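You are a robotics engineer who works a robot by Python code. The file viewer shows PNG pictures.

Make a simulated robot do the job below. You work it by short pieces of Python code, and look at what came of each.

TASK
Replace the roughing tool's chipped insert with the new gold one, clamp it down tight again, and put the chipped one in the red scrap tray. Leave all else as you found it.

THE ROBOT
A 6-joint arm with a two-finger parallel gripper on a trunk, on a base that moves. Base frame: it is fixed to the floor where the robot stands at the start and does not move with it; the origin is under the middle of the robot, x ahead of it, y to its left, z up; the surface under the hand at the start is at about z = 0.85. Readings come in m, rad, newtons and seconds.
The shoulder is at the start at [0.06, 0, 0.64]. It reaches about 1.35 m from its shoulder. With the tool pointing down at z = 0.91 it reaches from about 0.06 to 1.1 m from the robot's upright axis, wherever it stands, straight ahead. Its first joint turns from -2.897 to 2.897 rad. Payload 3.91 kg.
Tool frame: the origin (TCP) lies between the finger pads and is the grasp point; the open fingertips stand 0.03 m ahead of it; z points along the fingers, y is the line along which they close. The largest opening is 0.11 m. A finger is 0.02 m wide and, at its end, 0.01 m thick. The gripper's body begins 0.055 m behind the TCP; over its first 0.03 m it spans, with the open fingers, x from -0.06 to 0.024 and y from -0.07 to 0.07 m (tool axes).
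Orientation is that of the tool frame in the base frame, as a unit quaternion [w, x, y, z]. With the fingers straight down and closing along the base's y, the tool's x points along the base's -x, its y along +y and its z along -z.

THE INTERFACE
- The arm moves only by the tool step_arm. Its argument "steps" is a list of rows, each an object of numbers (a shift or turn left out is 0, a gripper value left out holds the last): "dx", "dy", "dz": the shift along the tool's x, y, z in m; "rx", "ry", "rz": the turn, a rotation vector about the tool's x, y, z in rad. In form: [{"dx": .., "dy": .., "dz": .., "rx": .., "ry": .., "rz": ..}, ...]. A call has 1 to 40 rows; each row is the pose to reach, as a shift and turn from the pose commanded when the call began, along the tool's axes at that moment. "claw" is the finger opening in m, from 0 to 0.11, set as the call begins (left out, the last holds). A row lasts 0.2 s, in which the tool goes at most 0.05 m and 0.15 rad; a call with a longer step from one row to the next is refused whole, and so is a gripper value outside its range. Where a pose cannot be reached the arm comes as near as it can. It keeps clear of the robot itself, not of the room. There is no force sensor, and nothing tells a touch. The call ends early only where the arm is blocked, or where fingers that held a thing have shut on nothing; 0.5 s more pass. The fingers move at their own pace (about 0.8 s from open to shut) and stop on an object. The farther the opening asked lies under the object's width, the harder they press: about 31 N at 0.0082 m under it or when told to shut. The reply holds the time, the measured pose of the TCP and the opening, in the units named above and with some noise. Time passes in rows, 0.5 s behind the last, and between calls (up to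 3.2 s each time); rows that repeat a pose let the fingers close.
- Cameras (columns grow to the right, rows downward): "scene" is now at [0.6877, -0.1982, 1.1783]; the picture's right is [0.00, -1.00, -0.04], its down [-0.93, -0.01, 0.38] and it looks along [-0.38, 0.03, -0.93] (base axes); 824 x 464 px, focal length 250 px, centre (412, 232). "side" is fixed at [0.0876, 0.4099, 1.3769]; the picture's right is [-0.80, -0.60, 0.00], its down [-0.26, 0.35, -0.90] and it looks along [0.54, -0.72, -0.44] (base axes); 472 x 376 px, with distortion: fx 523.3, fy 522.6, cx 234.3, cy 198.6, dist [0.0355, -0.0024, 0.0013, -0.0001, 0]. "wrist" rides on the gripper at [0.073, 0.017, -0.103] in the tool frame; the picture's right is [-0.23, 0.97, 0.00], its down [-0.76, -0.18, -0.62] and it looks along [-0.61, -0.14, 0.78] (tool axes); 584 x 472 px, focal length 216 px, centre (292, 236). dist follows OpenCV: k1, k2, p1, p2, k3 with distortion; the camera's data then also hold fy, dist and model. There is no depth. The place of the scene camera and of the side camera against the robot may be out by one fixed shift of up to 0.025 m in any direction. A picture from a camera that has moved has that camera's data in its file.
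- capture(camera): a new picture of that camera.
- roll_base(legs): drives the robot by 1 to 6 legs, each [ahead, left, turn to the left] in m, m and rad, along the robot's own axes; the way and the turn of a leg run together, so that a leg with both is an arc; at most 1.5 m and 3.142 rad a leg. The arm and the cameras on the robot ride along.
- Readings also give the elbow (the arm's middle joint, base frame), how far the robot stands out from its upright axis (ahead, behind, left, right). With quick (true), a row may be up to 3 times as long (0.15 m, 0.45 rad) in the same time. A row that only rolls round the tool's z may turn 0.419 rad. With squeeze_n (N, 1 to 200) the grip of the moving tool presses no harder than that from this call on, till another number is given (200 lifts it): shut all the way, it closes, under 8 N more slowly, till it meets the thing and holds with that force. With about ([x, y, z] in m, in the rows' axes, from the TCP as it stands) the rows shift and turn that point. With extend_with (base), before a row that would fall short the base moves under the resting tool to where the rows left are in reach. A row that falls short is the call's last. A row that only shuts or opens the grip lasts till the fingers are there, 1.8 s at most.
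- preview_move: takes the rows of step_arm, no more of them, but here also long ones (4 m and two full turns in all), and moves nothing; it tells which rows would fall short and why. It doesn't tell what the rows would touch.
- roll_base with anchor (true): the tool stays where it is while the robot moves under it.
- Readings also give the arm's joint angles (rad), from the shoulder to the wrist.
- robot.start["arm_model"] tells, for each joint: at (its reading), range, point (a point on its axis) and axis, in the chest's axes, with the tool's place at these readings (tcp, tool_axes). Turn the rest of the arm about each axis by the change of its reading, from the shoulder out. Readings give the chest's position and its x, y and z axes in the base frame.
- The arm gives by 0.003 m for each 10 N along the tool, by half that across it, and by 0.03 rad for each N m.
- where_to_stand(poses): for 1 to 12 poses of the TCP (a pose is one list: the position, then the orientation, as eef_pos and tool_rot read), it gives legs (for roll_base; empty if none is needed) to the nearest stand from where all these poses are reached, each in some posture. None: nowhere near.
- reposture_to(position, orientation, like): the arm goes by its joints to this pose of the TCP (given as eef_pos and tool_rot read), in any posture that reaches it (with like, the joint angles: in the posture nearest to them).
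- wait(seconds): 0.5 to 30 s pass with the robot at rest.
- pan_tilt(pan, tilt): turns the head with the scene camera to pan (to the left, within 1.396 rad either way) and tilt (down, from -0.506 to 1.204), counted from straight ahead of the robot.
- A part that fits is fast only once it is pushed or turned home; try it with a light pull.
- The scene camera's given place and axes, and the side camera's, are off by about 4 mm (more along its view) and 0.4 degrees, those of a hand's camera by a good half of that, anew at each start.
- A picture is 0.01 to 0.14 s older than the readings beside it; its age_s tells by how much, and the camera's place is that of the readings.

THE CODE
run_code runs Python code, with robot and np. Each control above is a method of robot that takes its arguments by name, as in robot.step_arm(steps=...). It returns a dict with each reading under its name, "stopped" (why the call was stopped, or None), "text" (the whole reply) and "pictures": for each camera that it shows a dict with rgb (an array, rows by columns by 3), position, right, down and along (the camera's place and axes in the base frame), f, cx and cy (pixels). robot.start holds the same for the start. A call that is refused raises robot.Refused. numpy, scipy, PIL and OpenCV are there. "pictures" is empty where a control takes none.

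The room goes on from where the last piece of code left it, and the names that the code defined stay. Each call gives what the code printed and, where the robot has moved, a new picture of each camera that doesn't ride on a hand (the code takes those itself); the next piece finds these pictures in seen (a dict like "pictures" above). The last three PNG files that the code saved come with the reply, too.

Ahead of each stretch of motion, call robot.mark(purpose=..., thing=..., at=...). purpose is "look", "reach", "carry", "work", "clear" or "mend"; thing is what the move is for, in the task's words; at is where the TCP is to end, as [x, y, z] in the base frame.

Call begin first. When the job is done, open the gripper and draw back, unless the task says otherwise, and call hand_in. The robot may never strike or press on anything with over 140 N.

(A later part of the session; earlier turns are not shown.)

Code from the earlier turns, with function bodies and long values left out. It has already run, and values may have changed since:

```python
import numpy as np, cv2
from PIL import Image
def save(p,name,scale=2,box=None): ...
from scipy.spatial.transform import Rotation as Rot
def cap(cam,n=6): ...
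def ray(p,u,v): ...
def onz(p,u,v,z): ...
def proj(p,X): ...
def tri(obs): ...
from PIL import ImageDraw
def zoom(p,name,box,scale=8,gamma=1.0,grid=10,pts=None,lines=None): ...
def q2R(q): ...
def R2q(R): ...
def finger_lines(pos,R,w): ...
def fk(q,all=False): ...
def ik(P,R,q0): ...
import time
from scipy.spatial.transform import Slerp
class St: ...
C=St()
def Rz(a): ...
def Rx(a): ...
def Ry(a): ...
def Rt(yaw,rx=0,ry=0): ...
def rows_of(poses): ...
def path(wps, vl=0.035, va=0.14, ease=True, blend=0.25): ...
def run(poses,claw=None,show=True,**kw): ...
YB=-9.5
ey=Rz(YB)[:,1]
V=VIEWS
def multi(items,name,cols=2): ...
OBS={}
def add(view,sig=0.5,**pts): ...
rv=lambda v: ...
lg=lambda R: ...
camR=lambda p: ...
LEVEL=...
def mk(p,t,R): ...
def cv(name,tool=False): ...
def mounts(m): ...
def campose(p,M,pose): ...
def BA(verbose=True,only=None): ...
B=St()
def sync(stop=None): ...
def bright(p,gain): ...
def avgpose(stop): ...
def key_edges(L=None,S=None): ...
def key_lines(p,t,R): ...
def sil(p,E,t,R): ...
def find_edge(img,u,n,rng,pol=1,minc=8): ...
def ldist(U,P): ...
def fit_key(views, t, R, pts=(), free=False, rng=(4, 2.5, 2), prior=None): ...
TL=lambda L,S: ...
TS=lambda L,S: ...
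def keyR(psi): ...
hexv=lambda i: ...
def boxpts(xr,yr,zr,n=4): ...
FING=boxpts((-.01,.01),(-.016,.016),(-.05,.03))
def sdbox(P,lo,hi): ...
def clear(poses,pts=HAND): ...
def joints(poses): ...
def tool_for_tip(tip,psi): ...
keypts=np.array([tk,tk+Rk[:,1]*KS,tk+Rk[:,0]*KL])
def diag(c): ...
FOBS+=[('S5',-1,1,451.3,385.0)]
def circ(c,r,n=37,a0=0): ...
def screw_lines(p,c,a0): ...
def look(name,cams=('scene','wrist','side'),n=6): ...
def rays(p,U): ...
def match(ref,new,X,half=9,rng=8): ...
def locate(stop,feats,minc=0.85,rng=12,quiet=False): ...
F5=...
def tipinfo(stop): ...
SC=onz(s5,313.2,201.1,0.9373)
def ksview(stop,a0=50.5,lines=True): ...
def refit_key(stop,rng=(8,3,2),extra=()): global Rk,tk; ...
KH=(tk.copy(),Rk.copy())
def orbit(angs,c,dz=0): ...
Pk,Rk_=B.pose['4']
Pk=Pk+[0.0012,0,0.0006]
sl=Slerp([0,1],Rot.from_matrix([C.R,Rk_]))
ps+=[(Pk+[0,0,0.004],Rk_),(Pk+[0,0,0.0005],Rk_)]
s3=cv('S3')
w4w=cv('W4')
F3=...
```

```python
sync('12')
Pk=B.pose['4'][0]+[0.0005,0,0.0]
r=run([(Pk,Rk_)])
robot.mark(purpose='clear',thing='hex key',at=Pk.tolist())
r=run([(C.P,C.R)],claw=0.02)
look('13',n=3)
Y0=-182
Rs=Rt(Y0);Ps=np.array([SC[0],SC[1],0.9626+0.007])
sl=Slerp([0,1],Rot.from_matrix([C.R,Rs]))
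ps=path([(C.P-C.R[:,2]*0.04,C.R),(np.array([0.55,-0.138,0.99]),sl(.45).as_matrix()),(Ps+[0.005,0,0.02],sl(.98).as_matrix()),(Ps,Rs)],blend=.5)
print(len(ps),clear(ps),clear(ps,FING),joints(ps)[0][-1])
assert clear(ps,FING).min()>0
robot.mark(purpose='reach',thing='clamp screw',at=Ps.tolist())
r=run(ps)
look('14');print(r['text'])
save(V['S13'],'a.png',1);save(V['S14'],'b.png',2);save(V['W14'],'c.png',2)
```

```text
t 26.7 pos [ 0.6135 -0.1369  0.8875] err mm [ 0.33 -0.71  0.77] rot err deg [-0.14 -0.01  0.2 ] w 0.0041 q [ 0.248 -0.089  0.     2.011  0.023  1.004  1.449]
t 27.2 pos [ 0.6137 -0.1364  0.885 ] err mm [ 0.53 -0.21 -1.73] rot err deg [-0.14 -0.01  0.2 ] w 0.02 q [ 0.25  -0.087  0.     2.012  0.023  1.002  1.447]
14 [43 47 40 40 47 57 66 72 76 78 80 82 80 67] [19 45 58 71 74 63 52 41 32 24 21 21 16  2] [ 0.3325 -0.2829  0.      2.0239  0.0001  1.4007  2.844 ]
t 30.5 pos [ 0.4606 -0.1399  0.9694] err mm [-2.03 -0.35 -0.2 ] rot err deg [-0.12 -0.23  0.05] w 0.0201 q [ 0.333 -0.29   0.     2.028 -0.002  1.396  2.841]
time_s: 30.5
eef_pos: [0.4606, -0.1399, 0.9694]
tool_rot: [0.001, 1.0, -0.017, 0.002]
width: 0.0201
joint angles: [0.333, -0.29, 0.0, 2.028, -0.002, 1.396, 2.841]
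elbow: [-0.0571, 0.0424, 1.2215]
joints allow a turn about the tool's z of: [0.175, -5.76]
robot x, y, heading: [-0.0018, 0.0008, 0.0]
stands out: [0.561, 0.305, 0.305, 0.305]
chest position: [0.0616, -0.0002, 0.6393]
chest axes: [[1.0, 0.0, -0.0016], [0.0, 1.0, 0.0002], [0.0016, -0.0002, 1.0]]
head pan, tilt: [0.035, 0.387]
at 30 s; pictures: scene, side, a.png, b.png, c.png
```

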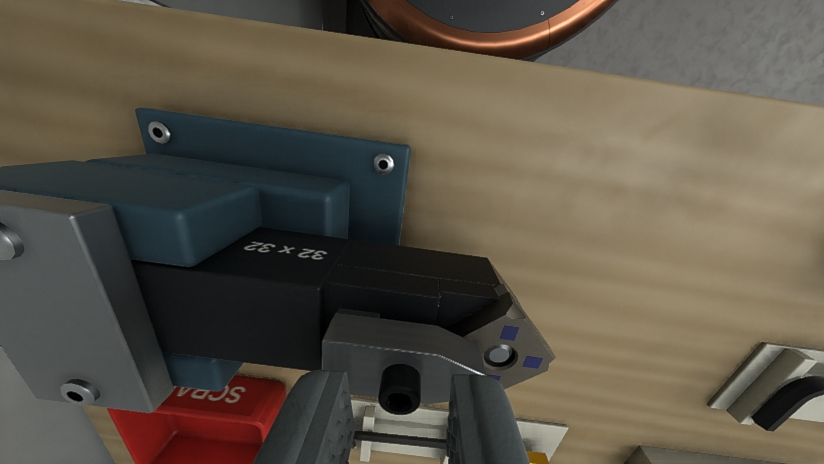

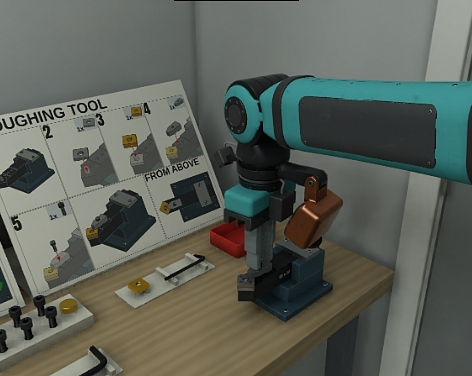

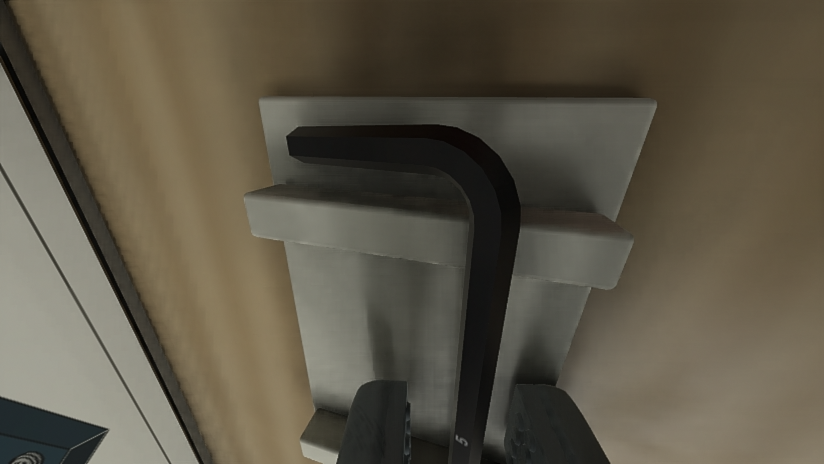

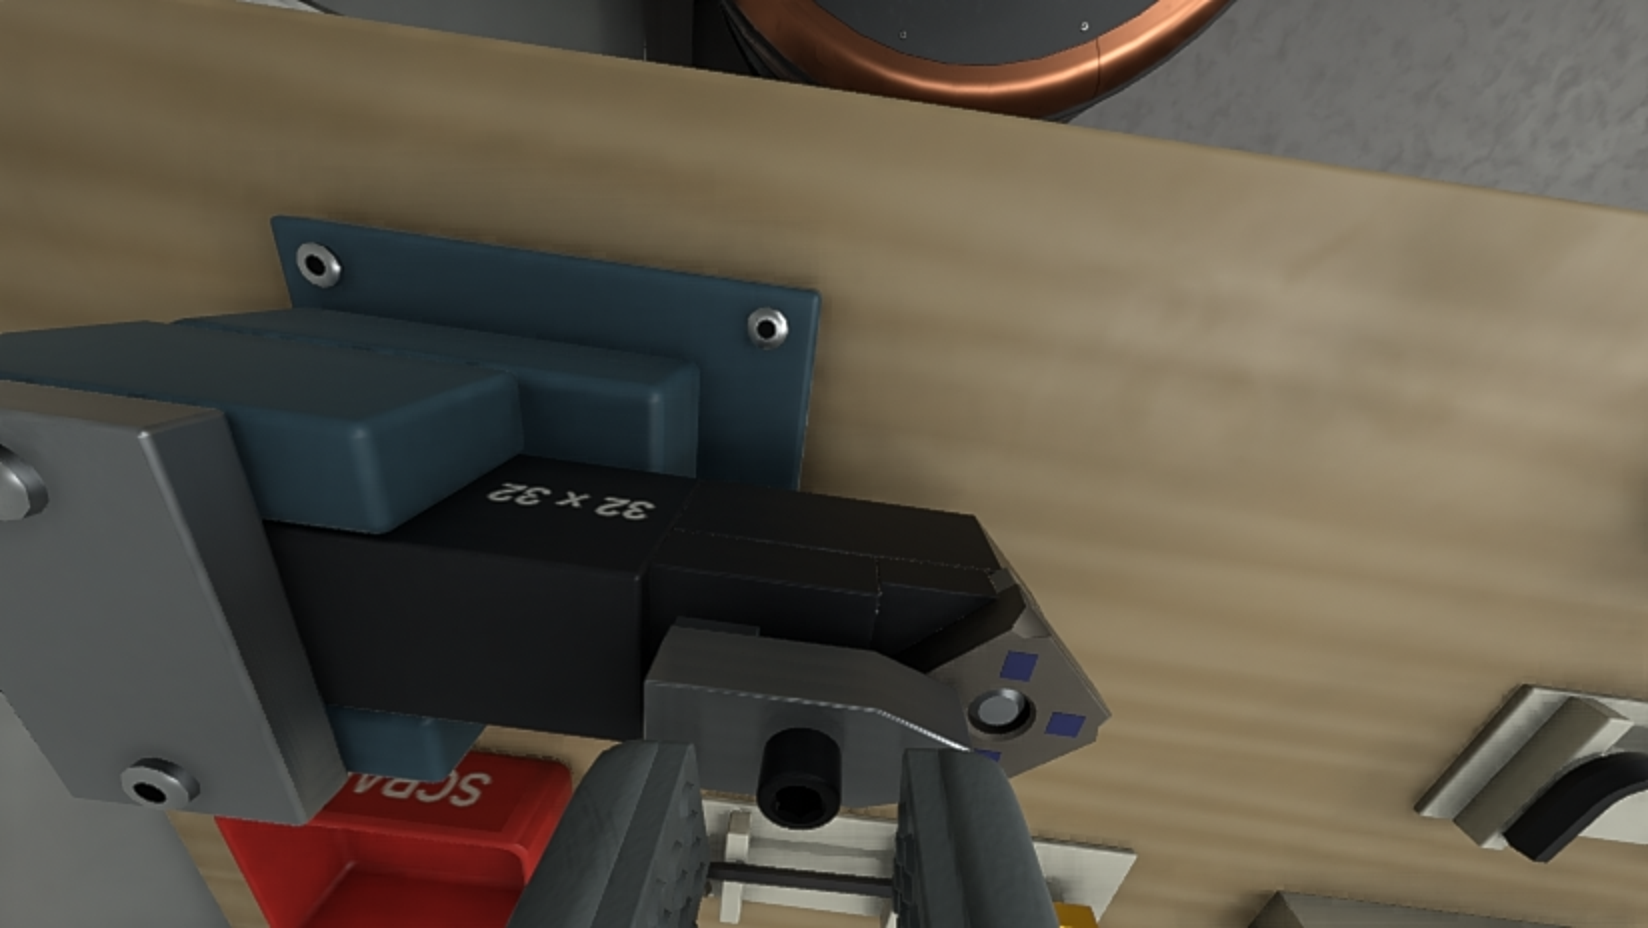

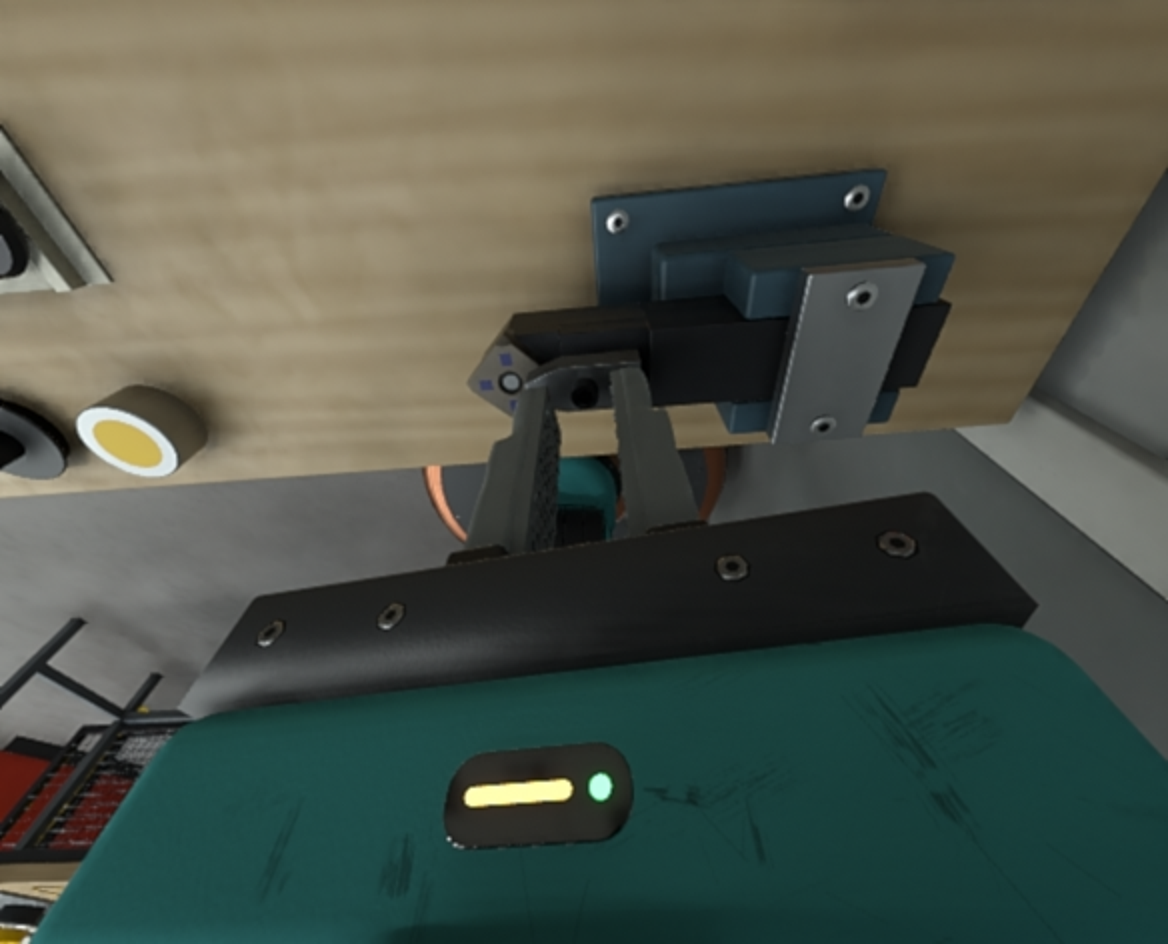

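```python
names=['b1','b2','b3','t1','t2','screw','pin','bf','bt','bn','cnf','cnn','csf','crf','crn']
zoom(bright(V['S14'],2),'a.png',(300,280,570,425),5,0.7,pts=proj(cv('S14'),[B.X[k] for k in names]))
zoom(bright(V['W14'],1.5),'b.png',(225,80,485,230),5,0.7,pts=proj(cv('W14'),[B.X[k] for k in names]))
def blob(p,u,r,kind='dark'):
    a=p['rgb'].astype(float);u=np.array(u,float)
    if u.min()<r+2 or u[0]>a.shape[1]-r-3 or u[1]>a.shape[0]-r-3:return None
    for it in range(4):
        c=np.round(u).astype(int);R_=int(np.ceil(r))+1;ys,xs=np.mgrid[c[1]-R_:c[1]+R_+1,c[0]-R_:c[0]+R_+1];ys=ys.clip(0,a.shape[0]-1);xs=xs.clip(0,a.shape[1]-1)
        pt=a[ys,xs];v={'dark':-pt.mean(2),'blue':pt[...,2]-pt[...,0],'light':pt.mean(2)}[kind];m=np.hypot(xs-u[0],ys-u[1])<=r
        lo,hi=np.percentile(v[m],15),v[m].max();w=np.clip((v-lo)/(hi-lo+1e-6)-(0.65 if kind=='dark' else .35),0,.3)*m
        u=np.array([(w*xs).sum(),(w*ys).sum()])/w.sum()
    return u
def auto(view,ks,sig=0.5):
    p=cv(view)
    for k in ks:
        X=B.X[k];u=proj(p,X)[0];dep=(X-p['position'])@p['along']
        kind='blue' if k in('bf','bt','bn') else 'dark'
        rr=np.linalg.norm(proj(p,circ(X,0.0038 if kind=='blue' else .0032))-u,axis=1).max()
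        b=blob(p,u,rr,kind)
        if b is not None: OBS[(view,k)]=(*b,sig*max(1,rr/10));print(view,k,np.round(b,1),np.round(b-u,1))
B.X['b4']=B.X['b2']+B.X['b3']-B.X['b1'];LEVEL[2].append('b4')
auto('S14',['b3','b4','t1','bt','bn']);auto('W14',['b1','b2','t1','t2','bf','bt'])
auto('S11',['b3','b4','t1','t2','bf','bn']);auto('S10',['b3','t2','bf','bn']);auto('S9',['b1','b3','t1','t2','bf','bn'])
```

```text
S14 b3 [382.7 164.4] [0.3 0.9]
S14 b4 [157.1 132.2] [0.5 0.3]
S14 t1 [ 74.6 395.5] [-1.2 -0.1]
S14 bt [532.1 362. ] [0.1 0.4]
S14 bn [509.  332.7] [0.2 0.5]
W14 b1 [309.2 111.5] [0.5 0.7]
W14 b2 [428.6  98.7] [-0.1  0. ]
W14 t1 [431.4 148.5] [ 0.4 -0.1]
W14 t2 [411.5 213.3] [ 0.7 -0.7]
W14 bf [252.5 179.4] [-0.   0.1]
W14 bt [242.6 192.2] [-0.   0.1]
S11 b4 [212.8 421.8] [-1.7  0.8]
S11 t1 [381.3 342.4] [-0.2  0.7]
S11 bf [191.2  69.2] [-0.5 -0.6]
S11 bn [59.9 83.7] [-1.5 -1.1]
S10 b3 [122.1 320.5] [-0.1 -0.9]
S10 t2 [388.9 412.5] [-2.3 -0.4]
S10 bf [222.3  74.2] [-0.7 -0.6]
S10 bn [105.1 131.8] [-1.8 -1. ]
S9 b1 [274.3 108.1] [0.7 0. ]
S9 b3 [231.7 295.7] [-0.1  0. ]
S9 t1 [464.1 204.3] [-2.1  1.8]
S9 t2 [445.1 290.3] [-1.5 -0.1]
S9 bf [155.9 121.9] [-1.3 -0.4]
S9 bn [127.7 244.5] [-1.5 -0.3]
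at 30 s; pictures: a.png, b.png
```

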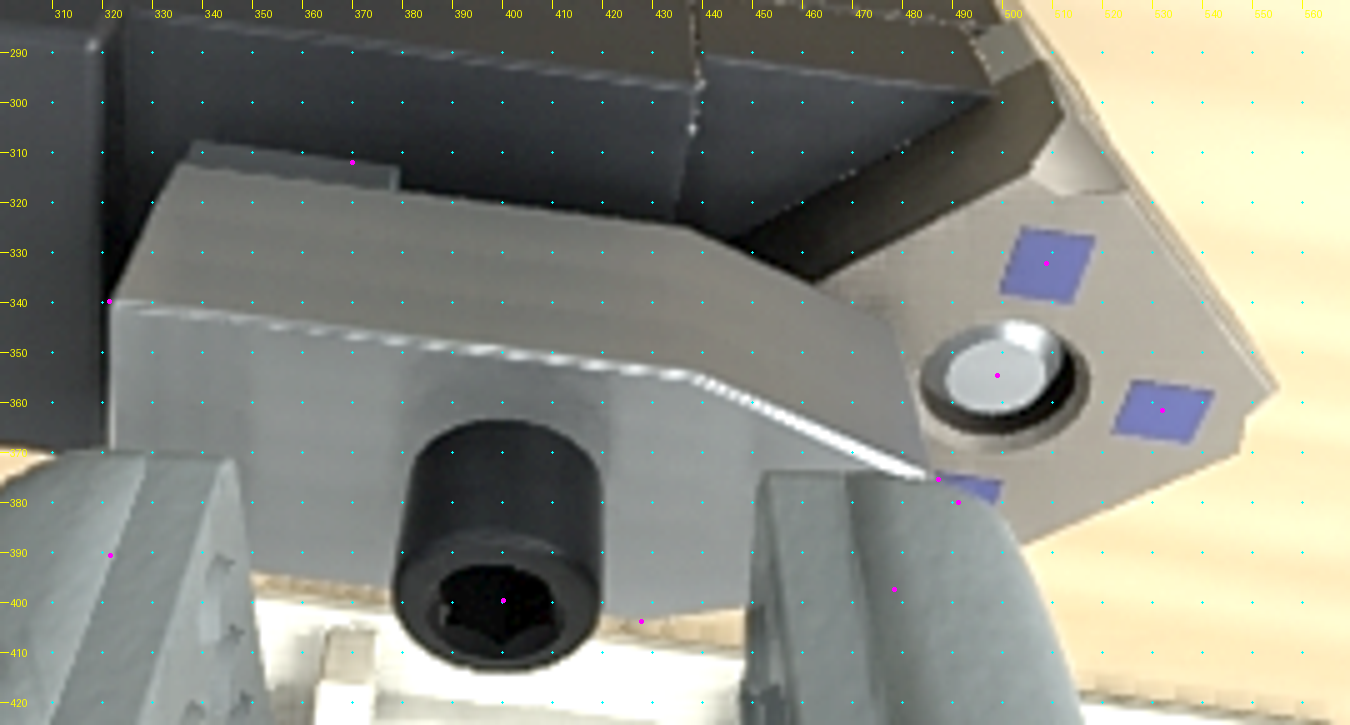

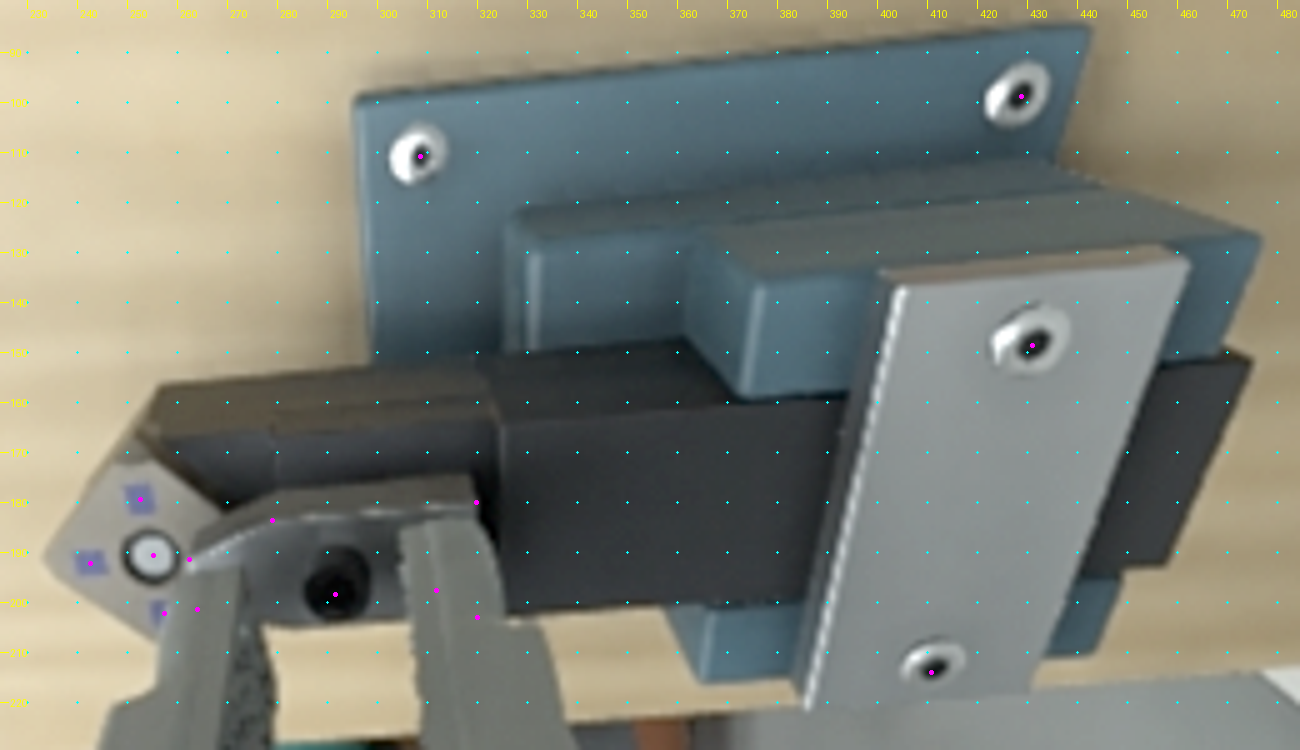

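```python
for k in [('S9','t1'),('S10','t2'),('S11','b4')]:OBS.pop(k)
add('S14',pin=(498.7,354.9),screw2=(399,401.3));add('W14',pin=(255.1,190.6),screw2=(291.5,198.6));add('S11',screw2=(257,218.7));add('S10',screw2=(331,234.8));add('S9',screw2=(348.3,225.8))
FOBS+=[('S14',-1,1,346.7,370.8),('S14',-1,-1,451.8,373.6)]
t=time.time();BA(only=['screw','screw2','pin','gold','bf','bt','bn','crf','crn','b1','b3']);print(time.time()-t)
SC=B.X['screw2'].copy()
```

```text
S0 rms 0.24 []
D0 rms 0.25 []
W0 rms 0.27 []
S1 rms 0.25 []
W1 rms 0.23 []
S2 rms 0.37 [('r1c', [-0.0, 1.1]), ('kshort', [-1.0, 0.3])]
W2 rms 0.33 [('csf', [-1.1, -0.8])]
S3 rms 0.73 [('r1c', [-0.1, -2.3])]
S4 rms 0.5 [('r1c', [0.3, -1.1])]
W4 rms 0.2 []
S5 rms 0.53 [('csf', [2.4, 0.1])]
W5 rms 0.22 []
S14 rms 0.12 []
W14 rms 0.25 []
S11 rms 0.17 []
S10 rms 0.34 []
S9 rms 0.5 [('bf', [1.1, 0.5])]
finger [('S0', [-2.3, 0.5]), ('S0', [1.9, -0.4]), ('S1', [-0.6, -0.2]), ('S1', [0.3, -0.4]), ('W0', [-0.4, -0.3]), ('W0', [0.5, 0.5]), ('W0', [0.0, -0.4]), ('W1', [-0.2, -0.3]), ('W1', [-0.0, 0.0]), ('S2', [0.3, -0.5]), ('S2', [-0.6, -0.6]), ('W2', [0.3, -0.7]), ('W2', [-0.3, -0.2]), ('S4', [2.9, 0.1]), ('S5', [-0.7, -0.8]), ('S14', [-0.5, -0.4]), ('S14', [-0.1, -0.3])]
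mounts [[ 0.0003 -0.001   0.0001 -0.0007 -0.0003  0.0026]
 [ 0.0001 -0.0009  0.0013 -0.0024  0.0066 -0.0043]
 [ 0.0012 -0.0018 -0.0018 -0.0047 -0.0001  0.0028]] [ 0.0082  0.0063 -0.0061]
stop 0 [ 0.0001 -0.0003  0.0002 -0.001   0.0002 -0.0005] vs cmd [ 0.0005 -0.0006  0.    ] [-0.0018  0.0005 -0.0005]
stop 1 [ 0.0002  0.0003 -0.0002  0.0003  0.0002 -0.0006] vs cmd [-0.0007 -0.0016  0.0012] [-0.0038  0.0007 -0.0022]
stop 10 [-0.0002 -0.0001 -0.     -0.0003  0.0008 -0.    ] vs cmd [-0.0006  0.0007  0.0001] [0.005  0.0059 0.0013]
stop 11 [-0.0004 -0.      0.0002 -0.0001  0.0001  0.0005] vs cmd [ 0.0011 -0.001  -0.0004] [-0.0112  0.0013 -0.0009]
stop 14 [ 0.0002  0.0001 -0.0001  0.0004 -0.0004 -0.0002] vs cmd [-0.0012  0.0003 -0.0007] [-0.0024 -0.0032  0.0007]
stop 2 [ 0.0002  0.0001 -0.0003 -0.0006 -0.0002 -0.0001] vs cmd [0.0018 0.0012 0.    ] [ 0.0041 -0.0016 -0.0002]
stop 3 [ 0.0002 -0.0001  0.0001  0.0001 -0.0001  0.0002] vs cmd [-0.0009  0.0004 -0.    ] [-0.0037 -0.0036 -0.0002]
stop 4 [ 0.     -0.0001 -0.0001  0.0002  0.0001  0.0007] vs cmd [-0.0012  0.0003 -0.0005] [-0.0035 -0.0029  0.0004]
stop 5 [-0.0001  0.0002  0.      0.0004 -0.0006 -0.    ] vs cmd [-0.0004 -0.0003  0.0001] [-0.0022  0.0021  0.0008]
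stop 9 [-0.0003 -0.      0.0002  0.0004  0.0002  0.0004] vs cmd [ 0.0004 -0.0005 -0.0001] [ 0.0055 -0.0028  0.003 ]
gold [ 0.6439 -0.0601  0.8686]
b1 [ 0.5001 -0.1642  0.8636]
screw [ 0.4628 -0.1394  0.9372]
pin [ 0.4675 -0.112   0.9206]
bf [ 0.4769 -0.1136  0.9215]
bt [ 0.4692 -0.1026  0.9216]
bn [ 0.4582 -0.1104  0.9215]
crf [ 0.4684 -0.1609  0.9313]
crn [ 0.4508 -0.1578  0.9314]
b3 [ 0.4194 -0.1505  0.8636]
screw2 [ 0.4629 -0.1396  0.9374]
1.5849924087524414
at 30 s; pictures: none, as the robot has not moved
```

```python
def locate2(stop,ks=('b1','b2','b3','b4','t1','t2'),refs=('S5','S9','S11','S14','W14','W5','W1'),extra=(),**kw):
    F=list(extra)
    for c in 'SW':
        n=cv(c+stop)
        for k in ks:
            best=None
            for v in refs:
                if v[0]==c and (v,k) in OBS:
                    a=B.X[k]-cv(v)['position'];b=B.X[k]-n['position'];sc=a@b/np.linalg.norm(a)/np.linalg.norm(b)
                    if best is None or sc>best[0]:best=(sc,v)
            if best:F.append((best[1],B.X[k]))
    locate(stop,F,minc=0.75,**kw)
sync('14')
Ps=np.array([SC[0],SC[1],0.9626])
r=run(path([(Ps,Rt(Y0))],vl=0.005))
look('15',n=3);KS1=('b1','b2','b3','b4','t1','t2','bf','bt','bn');locate2('15',KS1);print((B.pose['15'][0]-Ps)*1e3)
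```

```text
t 31.3 pos [ 0.4624 -0.1388  0.9635] err mm [-0.52  0.82  0.9 ] rot err deg [-0.23 -0.23  0.05] w 0.0201 q [ 0.332 -0.286  0.     2.037 -0.002  1.386  2.843]
locate 15 11 of 16 res [0.1 0.  0.1 0.1 0.  0.1 0.1 0.2 0.1 0.1 0.1] corr mm [ 0.15 -0.05  0.13] deg [ 0.06  0.01 -0.  ] vs cmd [-0.35  0.8   1.02]
[-0.3524  0.7986  1.0215]
at 31 s; pictures: scene, side
```

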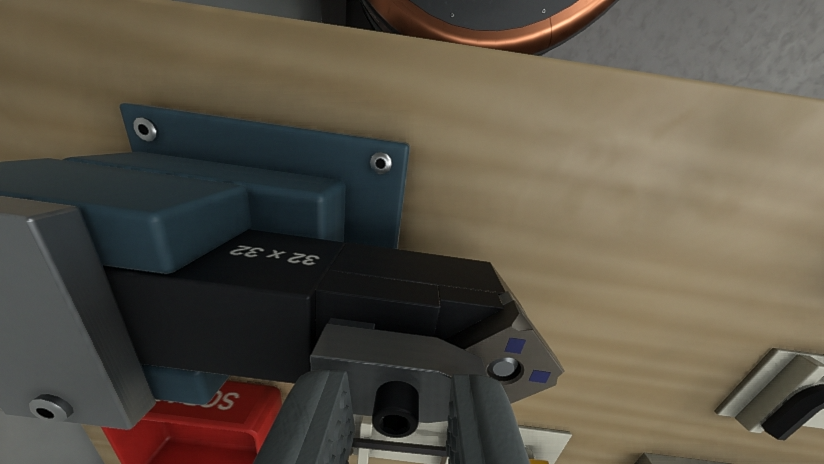

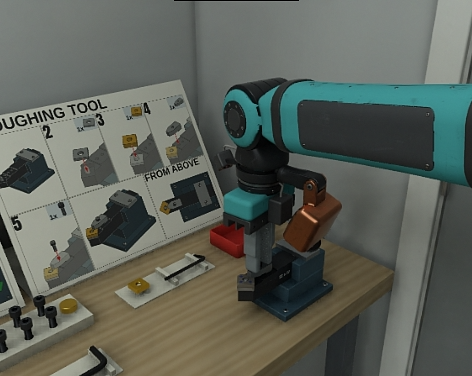

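```python
def trim(stop,g=0.6):
    P,R=B.pose[stop];C.P=C.P+g*(P-C.P);C.R=rv(g*lg(R@C.R.T))@C.R
def spin(deg,dz=0.0,vmax=23.0,shift=(0,0)):
    n=int(np.ceil(abs(deg)/vmax));w=np.r_[.5,np.ones(n-1),.5];f=np.cumsum(w)/w.sum()
    return [(C.P+np.array([shift[0],shift[1],dz])*x,C.R@Rz(-deg*x)) for x in f]
trim('15')
robot.mark(purpose='work',thing='unscrew the clamp screw',at=Ps.tolist())
r=run([(Ps,Rt(Y0))],claw=0.0)
r=run(spin(320,0.0007))
look('16',n=4);locate2('16',KS1);print((B.pose['16'][0]-Ps)*1e3)
def sview(stop,name='a.png',a0=None,zs=None):
    sv=cv('S'+stop);u=proj(sv,SC)[0].astype(int)
    zoom(bright(V['S'+stop],3),name,(u[0]-60,min(u[1]-60,354),u[0]+60,min(u[1]+50,464)),8,0.6,lines=None if a0 is None else screw_lines(sv,np.r_[SC[:2],zs],a0))
sview('16')
```

```text
t 31.9 pos [ 0.4608 -0.139   0.9634] err mm [-2.12  0.62  0.8 ] rot err deg [-0.23 -0.11  0.17] w 0.0082 q [ 0.332 -0.284  0.     2.037 -0.002  1.388  2.841]
t 35.5 pos [ 0.4627 -0.1388  0.9634] err mm [-0.22  0.82  0.1 ] rot err deg [ 0.02  0.36 -0.2 ] w 0.0082 q [ 0.335 -0.283  0.     2.033  0.002  1.395 -2.742]
locate 16 9 of 16 res [0.7 0.3 0.1 0.3 0.4 0.4 0.1 0.2 0.2] corr mm [ 0.49 -0.36  0.32] deg [0.04 0.05 0.08] vs cmd [ 0.01 -0.04  0.44]
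[ 0.0116 -0.0366  1.1353]
at 35 s; pictures: scene, side, a.png
```

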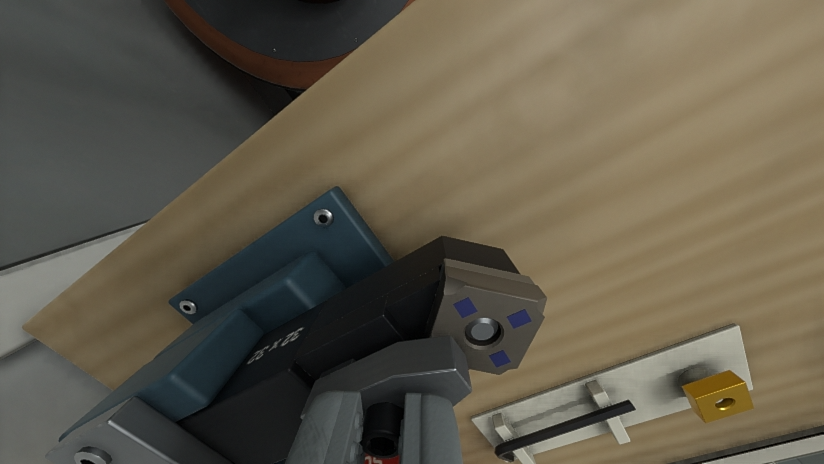

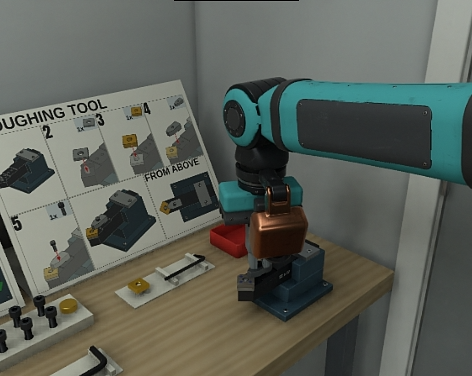

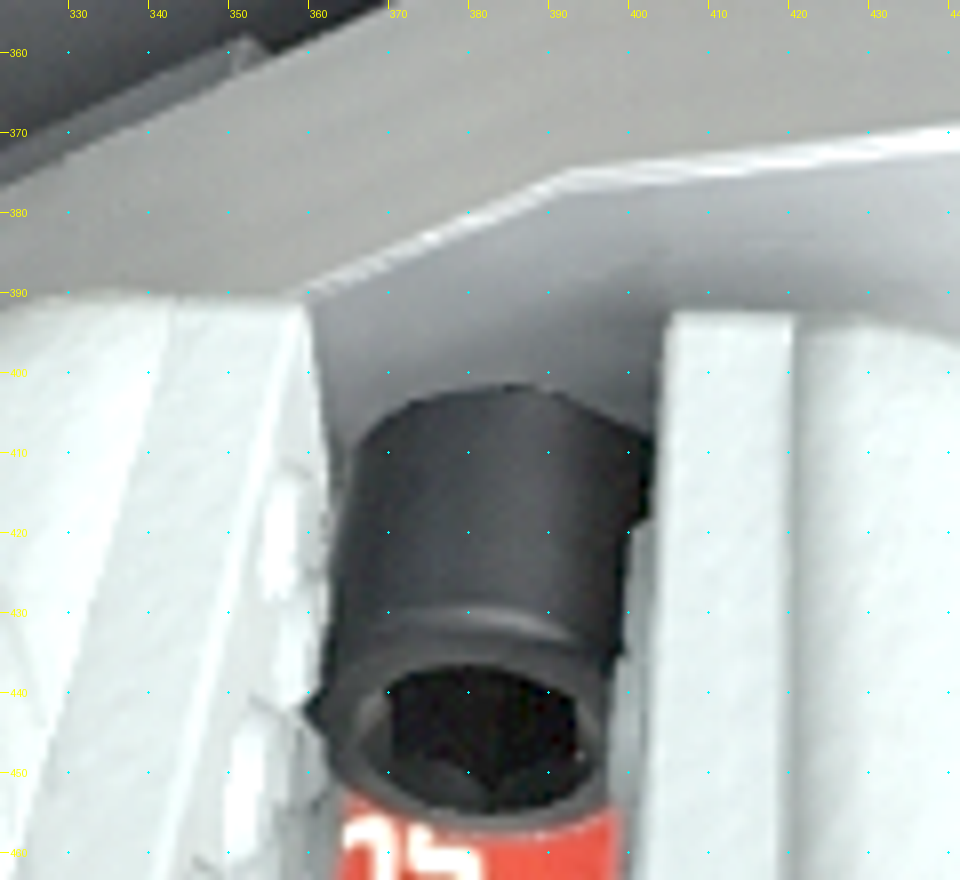

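```python
def ztop(view,u,v):
    p=cv(view);zs=np.arange(0.93,0.98,0.00005);e=np.linalg.norm(proj(p,np.c_[np.tile(SC[:2],(len(zs),1)),zs])-[u,v],axis=1);return round(zs[e.argmin()],5),round(e.min(),1)
print(ztop('S16',381,446),ztop('S14',399,401.3))
def topview(view,z,name=None,c=None,half=0.007,n=420,gain=3,gamma=.6):
    p=cv(view);c=SC if c is None else c;g=np.linspace(-half,half,n);X,Y=np.meshgrid(g,-g)
    U=proj(p,np.c_[c[0]+X.ravel(),c[1]+Y.ravel(),np.full(n*n,z)]).astype(np.float32)
    im=cv2.remap(p['rgb'],U[:,0].reshape(n,n),U[:,1].reshape(n,n),cv2.INTER_CUBIC)
    im=Image.fromarray((np.clip(im/255*gain,0,1)**gamma*255).astype(np.uint8))
    if name:im.save(name)
    return im
def hexdraw(im,a0,half=.007,r=.0031):
    d=ImageDraw.Draw(im);n=im.width
    for k in range(6):
        a=np.radians(a0+60*k);d.line([(n/2+rr*np.cos(a)/half*n/2,n/2-rr*np.sin(a)/half*n/2) for rr in(r*1.15,r*1.5)],fill=(0,255,0))
    return im
def row(ims,name):
    o=Image.new('RGB',(sum(i.width+4 for i in ims),max(i.height for i in ims)));x=0
    for i in ims:o.paste(i,(x,0));x+=i.width+4
    o.save(name)
row([hexdraw(topview('S14',.9374),125),hexdraw(topview('S16',ztop('S16',381,446)[0]),125+320)],'a.png')
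```

```text
(np.float64(0.93855), np.float64(1.0)) (np.float64(0.93735), np.float64(0.1))
at 35 s; pictures: a.png
```

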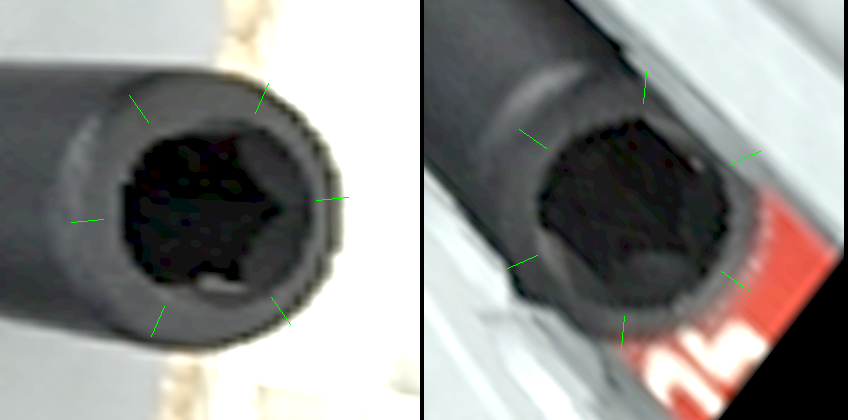

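```python
def screw_z(stop,zg,ref='S14'):
    p=cv('S'+stop);r0=dict(cv(ref));X0=B.X['screw2']
    for it in range(2):
        r1=dict(r0);r1['position']=r0['position']+[0,0,zg-X0[2]]
        m=match(r1,p,np.r_[X0[:2],zg],half=13,rng=8)
        if m is None:return None
        zg,e=ztop('S'+stop,*m[0])
    return float(zg),float(e),round(float(m[1]),2)
TURN=74.5+320;N=[16]
def nxt():N[0]+=1;return str(N[0])
def crop(stop,z):
    sv=cv('S'+stop);u=proj(sv,np.r_[SC[:2],z])[0].astype(int)
    zoom(bright(V['S'+stop],3),'/tmp/_z.bmp',(u[0]-40,u[1]-75,u[0]+40,u[1]+25),5,0.6);return Image.open('/tmp/_z.bmp').copy()
def stroke_out():
    global TURN
    robot.mark(purpose='reach',thing='clamp screw, fresh grip',at=C.P.tolist())
    run([(C.P,C.R)]+spin(-320),claw=0.016)
    k=nxt();look(k,('scene','wrist'),3);locate2(k,KS1,quiet=True);ze=0.9372+TURN/360e3
    z=screw_z(k,ze);e=B.pose[k][0]-np.r_[SC[:2],ze+0.025];print(k,'turns',round(TURN/360,2),'expected',round(ze,4),'seen',z,'tcp err',np.round(e*1e3,1));ims.append(crop(k,ze))
    if z is None or z[0]<ze-0.0005:return False
    robot.mark(purpose='work',thing='unscrew the clamp screw',at=(C.P+[0,0,.0009]).tolist())
    run([(C.P,C.R)]+spin(320,0.0008),claw=0.0);TURN+=320
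    return True
ims=[]
for i in range(3):
    if not stroke_out():break
row(ims,'a.png')
```

```text
t 39.5 pos [ 0.4632 -0.1405  0.9626] err mm [ 0.28 -0.88 -0.7 ] rot err deg [ 0.23  0.11 -0.18] w 0.0163 q [ 0.335 -0.281  0.     2.033  0.002  1.391  2.845]
17 turns 1.1 expected 0.9383 seen (0.93825, 1.0, 0.84) tcp err [ 0.6 -0.4 -0.7]
t 43.4 pos [ 0.4632 -0.1393  0.964 ] err mm [ 0.28  0.32 -0.1 ] rot err deg [ 0.11 -0.04  0.06] w 0.0088 q [ 0.335 -0.284  0.     2.035  0.     1.389 -2.744]
t 47.2 pos [ 0.4635 -0.1391  0.9641] err mm [ 0.58  0.52 -0.  ] rot err deg [ 0.23 -0.   -0.18] w 0.0159 q [ 0.335 -0.283  0.     2.033  0.003  1.393  2.845]
18 turns 1.98 expected 0.9392 seen (0.9391, 0.4, 0.76) tcp err [ 0.8 -0.1 -0.6]
t 51.2 pos [ 0.4637 -0.1395  0.9639] err mm [ 0.78  0.12 -1.  ] rot err deg [-0.04 -0.11  0.06] w 0.0088 q [ 0.333 -0.283  0.     2.033  0.     1.391 -2.742]
t 55.2 pos [ 0.4639 -0.1398  0.964 ] err mm [ 0.98 -0.18 -0.9 ] rot err deg [ 0.    0.11 -0.06] w 0.0159 q [ 0.332 -0.281  0.     2.032 -0.003  1.395  2.845]
19 turns 2.87 expected 0.9401 seen (0.94005, 0.1, 0.75) tcp err [ 1.2  0.1 -0.6]
t 59.1 pos [ 0.4633 -0.1403  0.9653] err mm [ 0.38 -0.68 -0.4 ] rot err deg [ 0.04  0.11 -0.2 ] w 0.0084 q [ 0.333 -0.283  0.     2.03  -0.002  1.396 -2.74 ]
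at 59 s; pictures: scene, side, a.png
```

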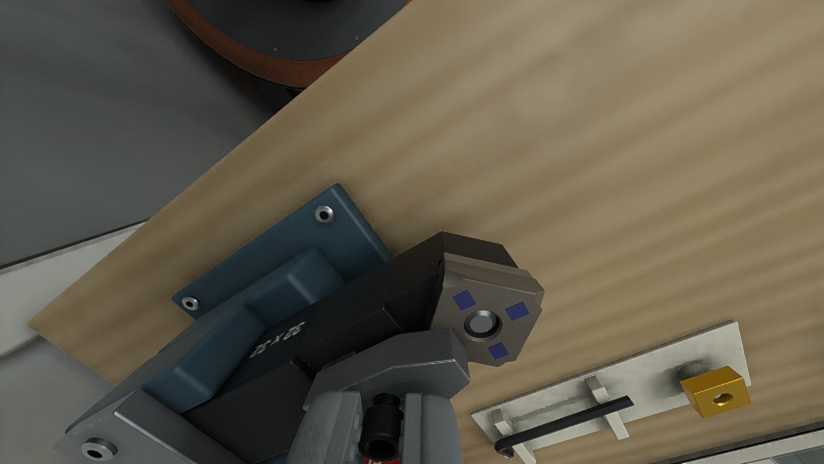

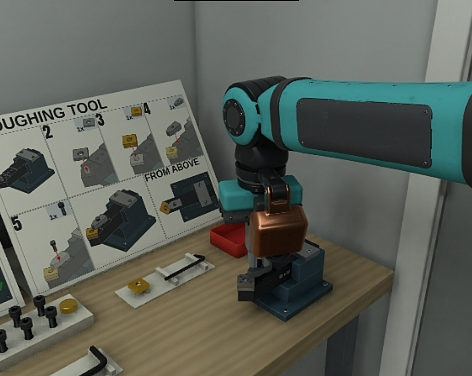

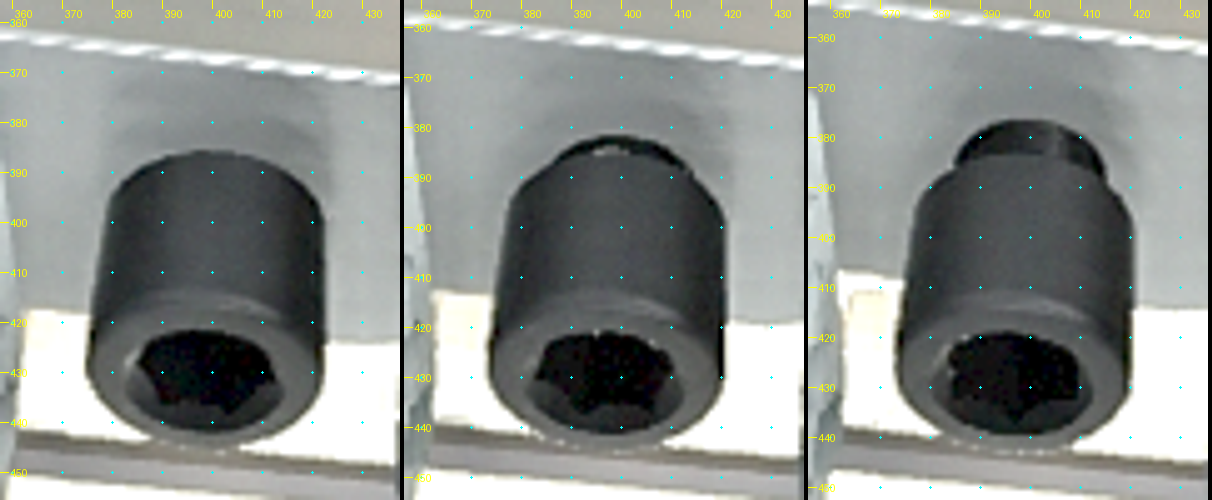

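```python
def stroke_out(shift=(0,0)):
    global TURN
    robot.mark(purpose='reach',thing='clamp screw, fresh grip',at=C.P.tolist())
    run([(C.P,C.R)]+spin(-320,shift=shift),claw=0.016)
    k=nxt();look(k,('scene','wrist'),3);locate2(k,KS1,quiet=True);ze=0.9372+TURN/360e3
    z=screw_z(k,ze);e=B.pose[k][0]-np.r_[SC[:2],ze+0.025];print(k,'turns',round(TURN/360,2),'expected',round(ze,4),'seen',z,'tcp err',np.round(e*1e3,1));ims.append(crop(k,ze))
    if z is None or z[0]<ze-0.0003 or z[1]>1.5:return False
    robot.mark(purpose='work',thing='unscrew the clamp screw',at=(C.P+[0,0,.0009]).tolist())
    run([(C.P,C.R)]+spin(320,0.0009),claw=0.0);TURN+=320
    return True
ims=[]
for i in range(3):
    if not stroke_out((-0.0006,0) if i==0 else (0,0)):break
row(ims,'a.png')
```

```text
t 63.1 pos [ 0.4615 -0.1408  0.9644] err mm [-0.82 -1.18 -1.3 ] rot err deg [ 0.12  0.34 -0.18] w 0.0166 q [ 0.337 -0.283  0.     2.032  0.002  1.398  2.843]
20 turns 3.76 expected 0.941 seen (0.94105, 0.4, 0.82) tcp err [-0.3 -0.4 -1.1]
t 67.0 pos [ 0.4633 -0.1409  0.9654] err mm [ 0.98 -1.28 -1.2 ] rot err deg [0.3  0.13 0.06] w 0.0088 q [ 0.335 -0.283  0.     2.03   0.003  1.398 -2.745]
t 71.1 pos [ 0.4635 -0.1412  0.9659] err mm [ 1.18 -1.58 -0.7 ] rot err deg [ 0.23  0.23 -0.06] w 0.0155 q [ 0.335 -0.284  0.     2.03   0.002  1.396  2.841]
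21 turns 4.65 expected 0.9419 seen (0.94205, 0.1, 0.82) tcp err [-0.  -0.3 -0.6]
t 75.1 pos [ 0.4627 -0.1407  0.9668] err mm [ 0.38 -1.08 -0.7 ] rot err deg [ 0.07 -0.15 -0.09] w 0.0089 q [ 0.335 -0.286  0.     2.03   0.003  1.396 -2.742]
t 79.1 pos [ 0.4624 -0.1384  0.967 ] err mm [ 0.08  1.22 -0.5 ] rot err deg [-0.23  0.12 -0.29] w 0.0159 q [ 0.332 -0.284  0.     2.028 -0.003  1.396  2.85 ]
22 turns 5.54 expected 0.9427 seen (0.94215, 1.5, 0.8) tcp err [ 0.1  0.3 -0.9]
at 79 s; pictures: scene, side, a.png
```

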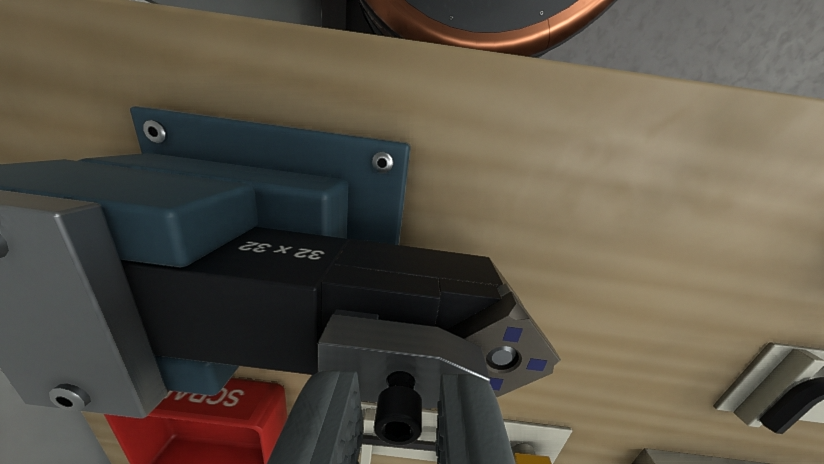

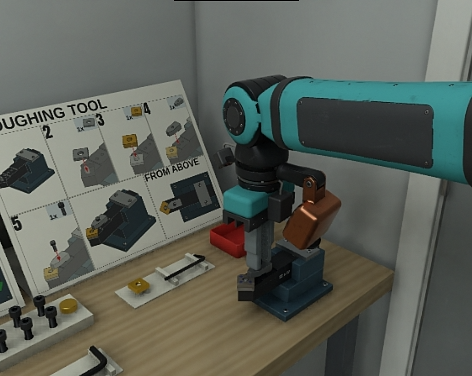

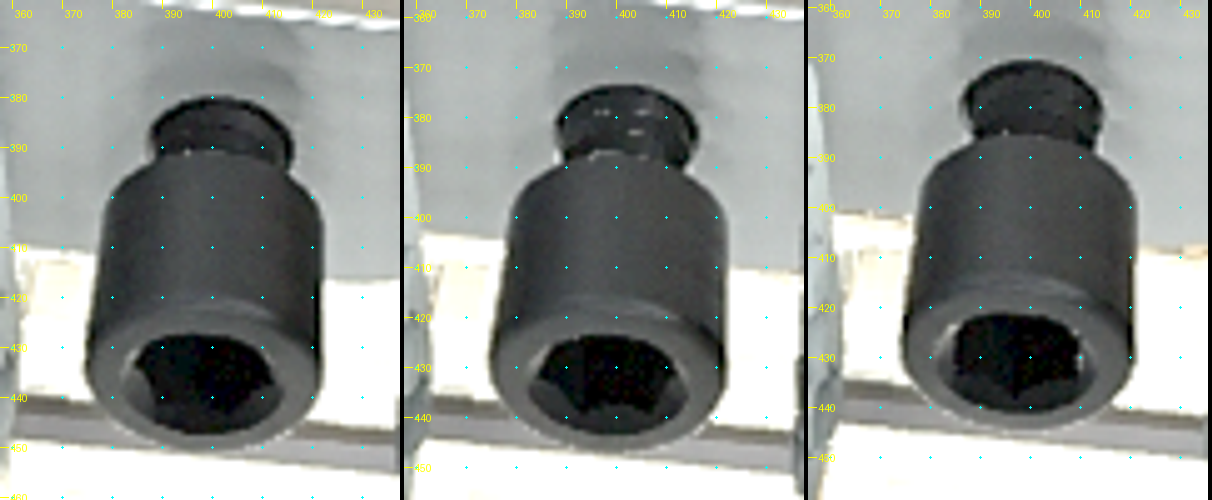

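```python
trim('22')
Rc=Rt(YB-90);Pc=np.r_[(SC-0.005*ey)[:2],0.9535]
robot.mark(purpose='reach',thing='clamp',at=Pc.tolist())
ps=path([(np.r_[Pc[:2],0.9665],Rc),(Pc,Rc)],vl=0.006,blend=0.4)
r=run(ps,claw=0.03)
look('23');locate2('23',KS1);print((B.pose['23'][0]-Pc)*1e3)
save(V['S23'],'a.png',2);save(V['W23'],'b.png',2)
```

```text
t 82.2 pos [ 0.4628 -0.1444  0.9535] err mm [0.71 0.15 0.  ] rot err deg [ 0.15 -0.17  0.09] w 0.03 q [ 0.347 -0.281  0.     2.051  0.002  1.368  1.388]
locate 23 4 of 16 res [0.7 0.1 0.1 0.1] corr mm [0.02 0.05 0.32] deg [ 0.01 -0.05  0.05] vs cmd [ 0.73 -0.61  0.23]
[ 0.7339 -0.6072  0.2254]
at 82 s; pictures: scene, side, a.png, b.png
```

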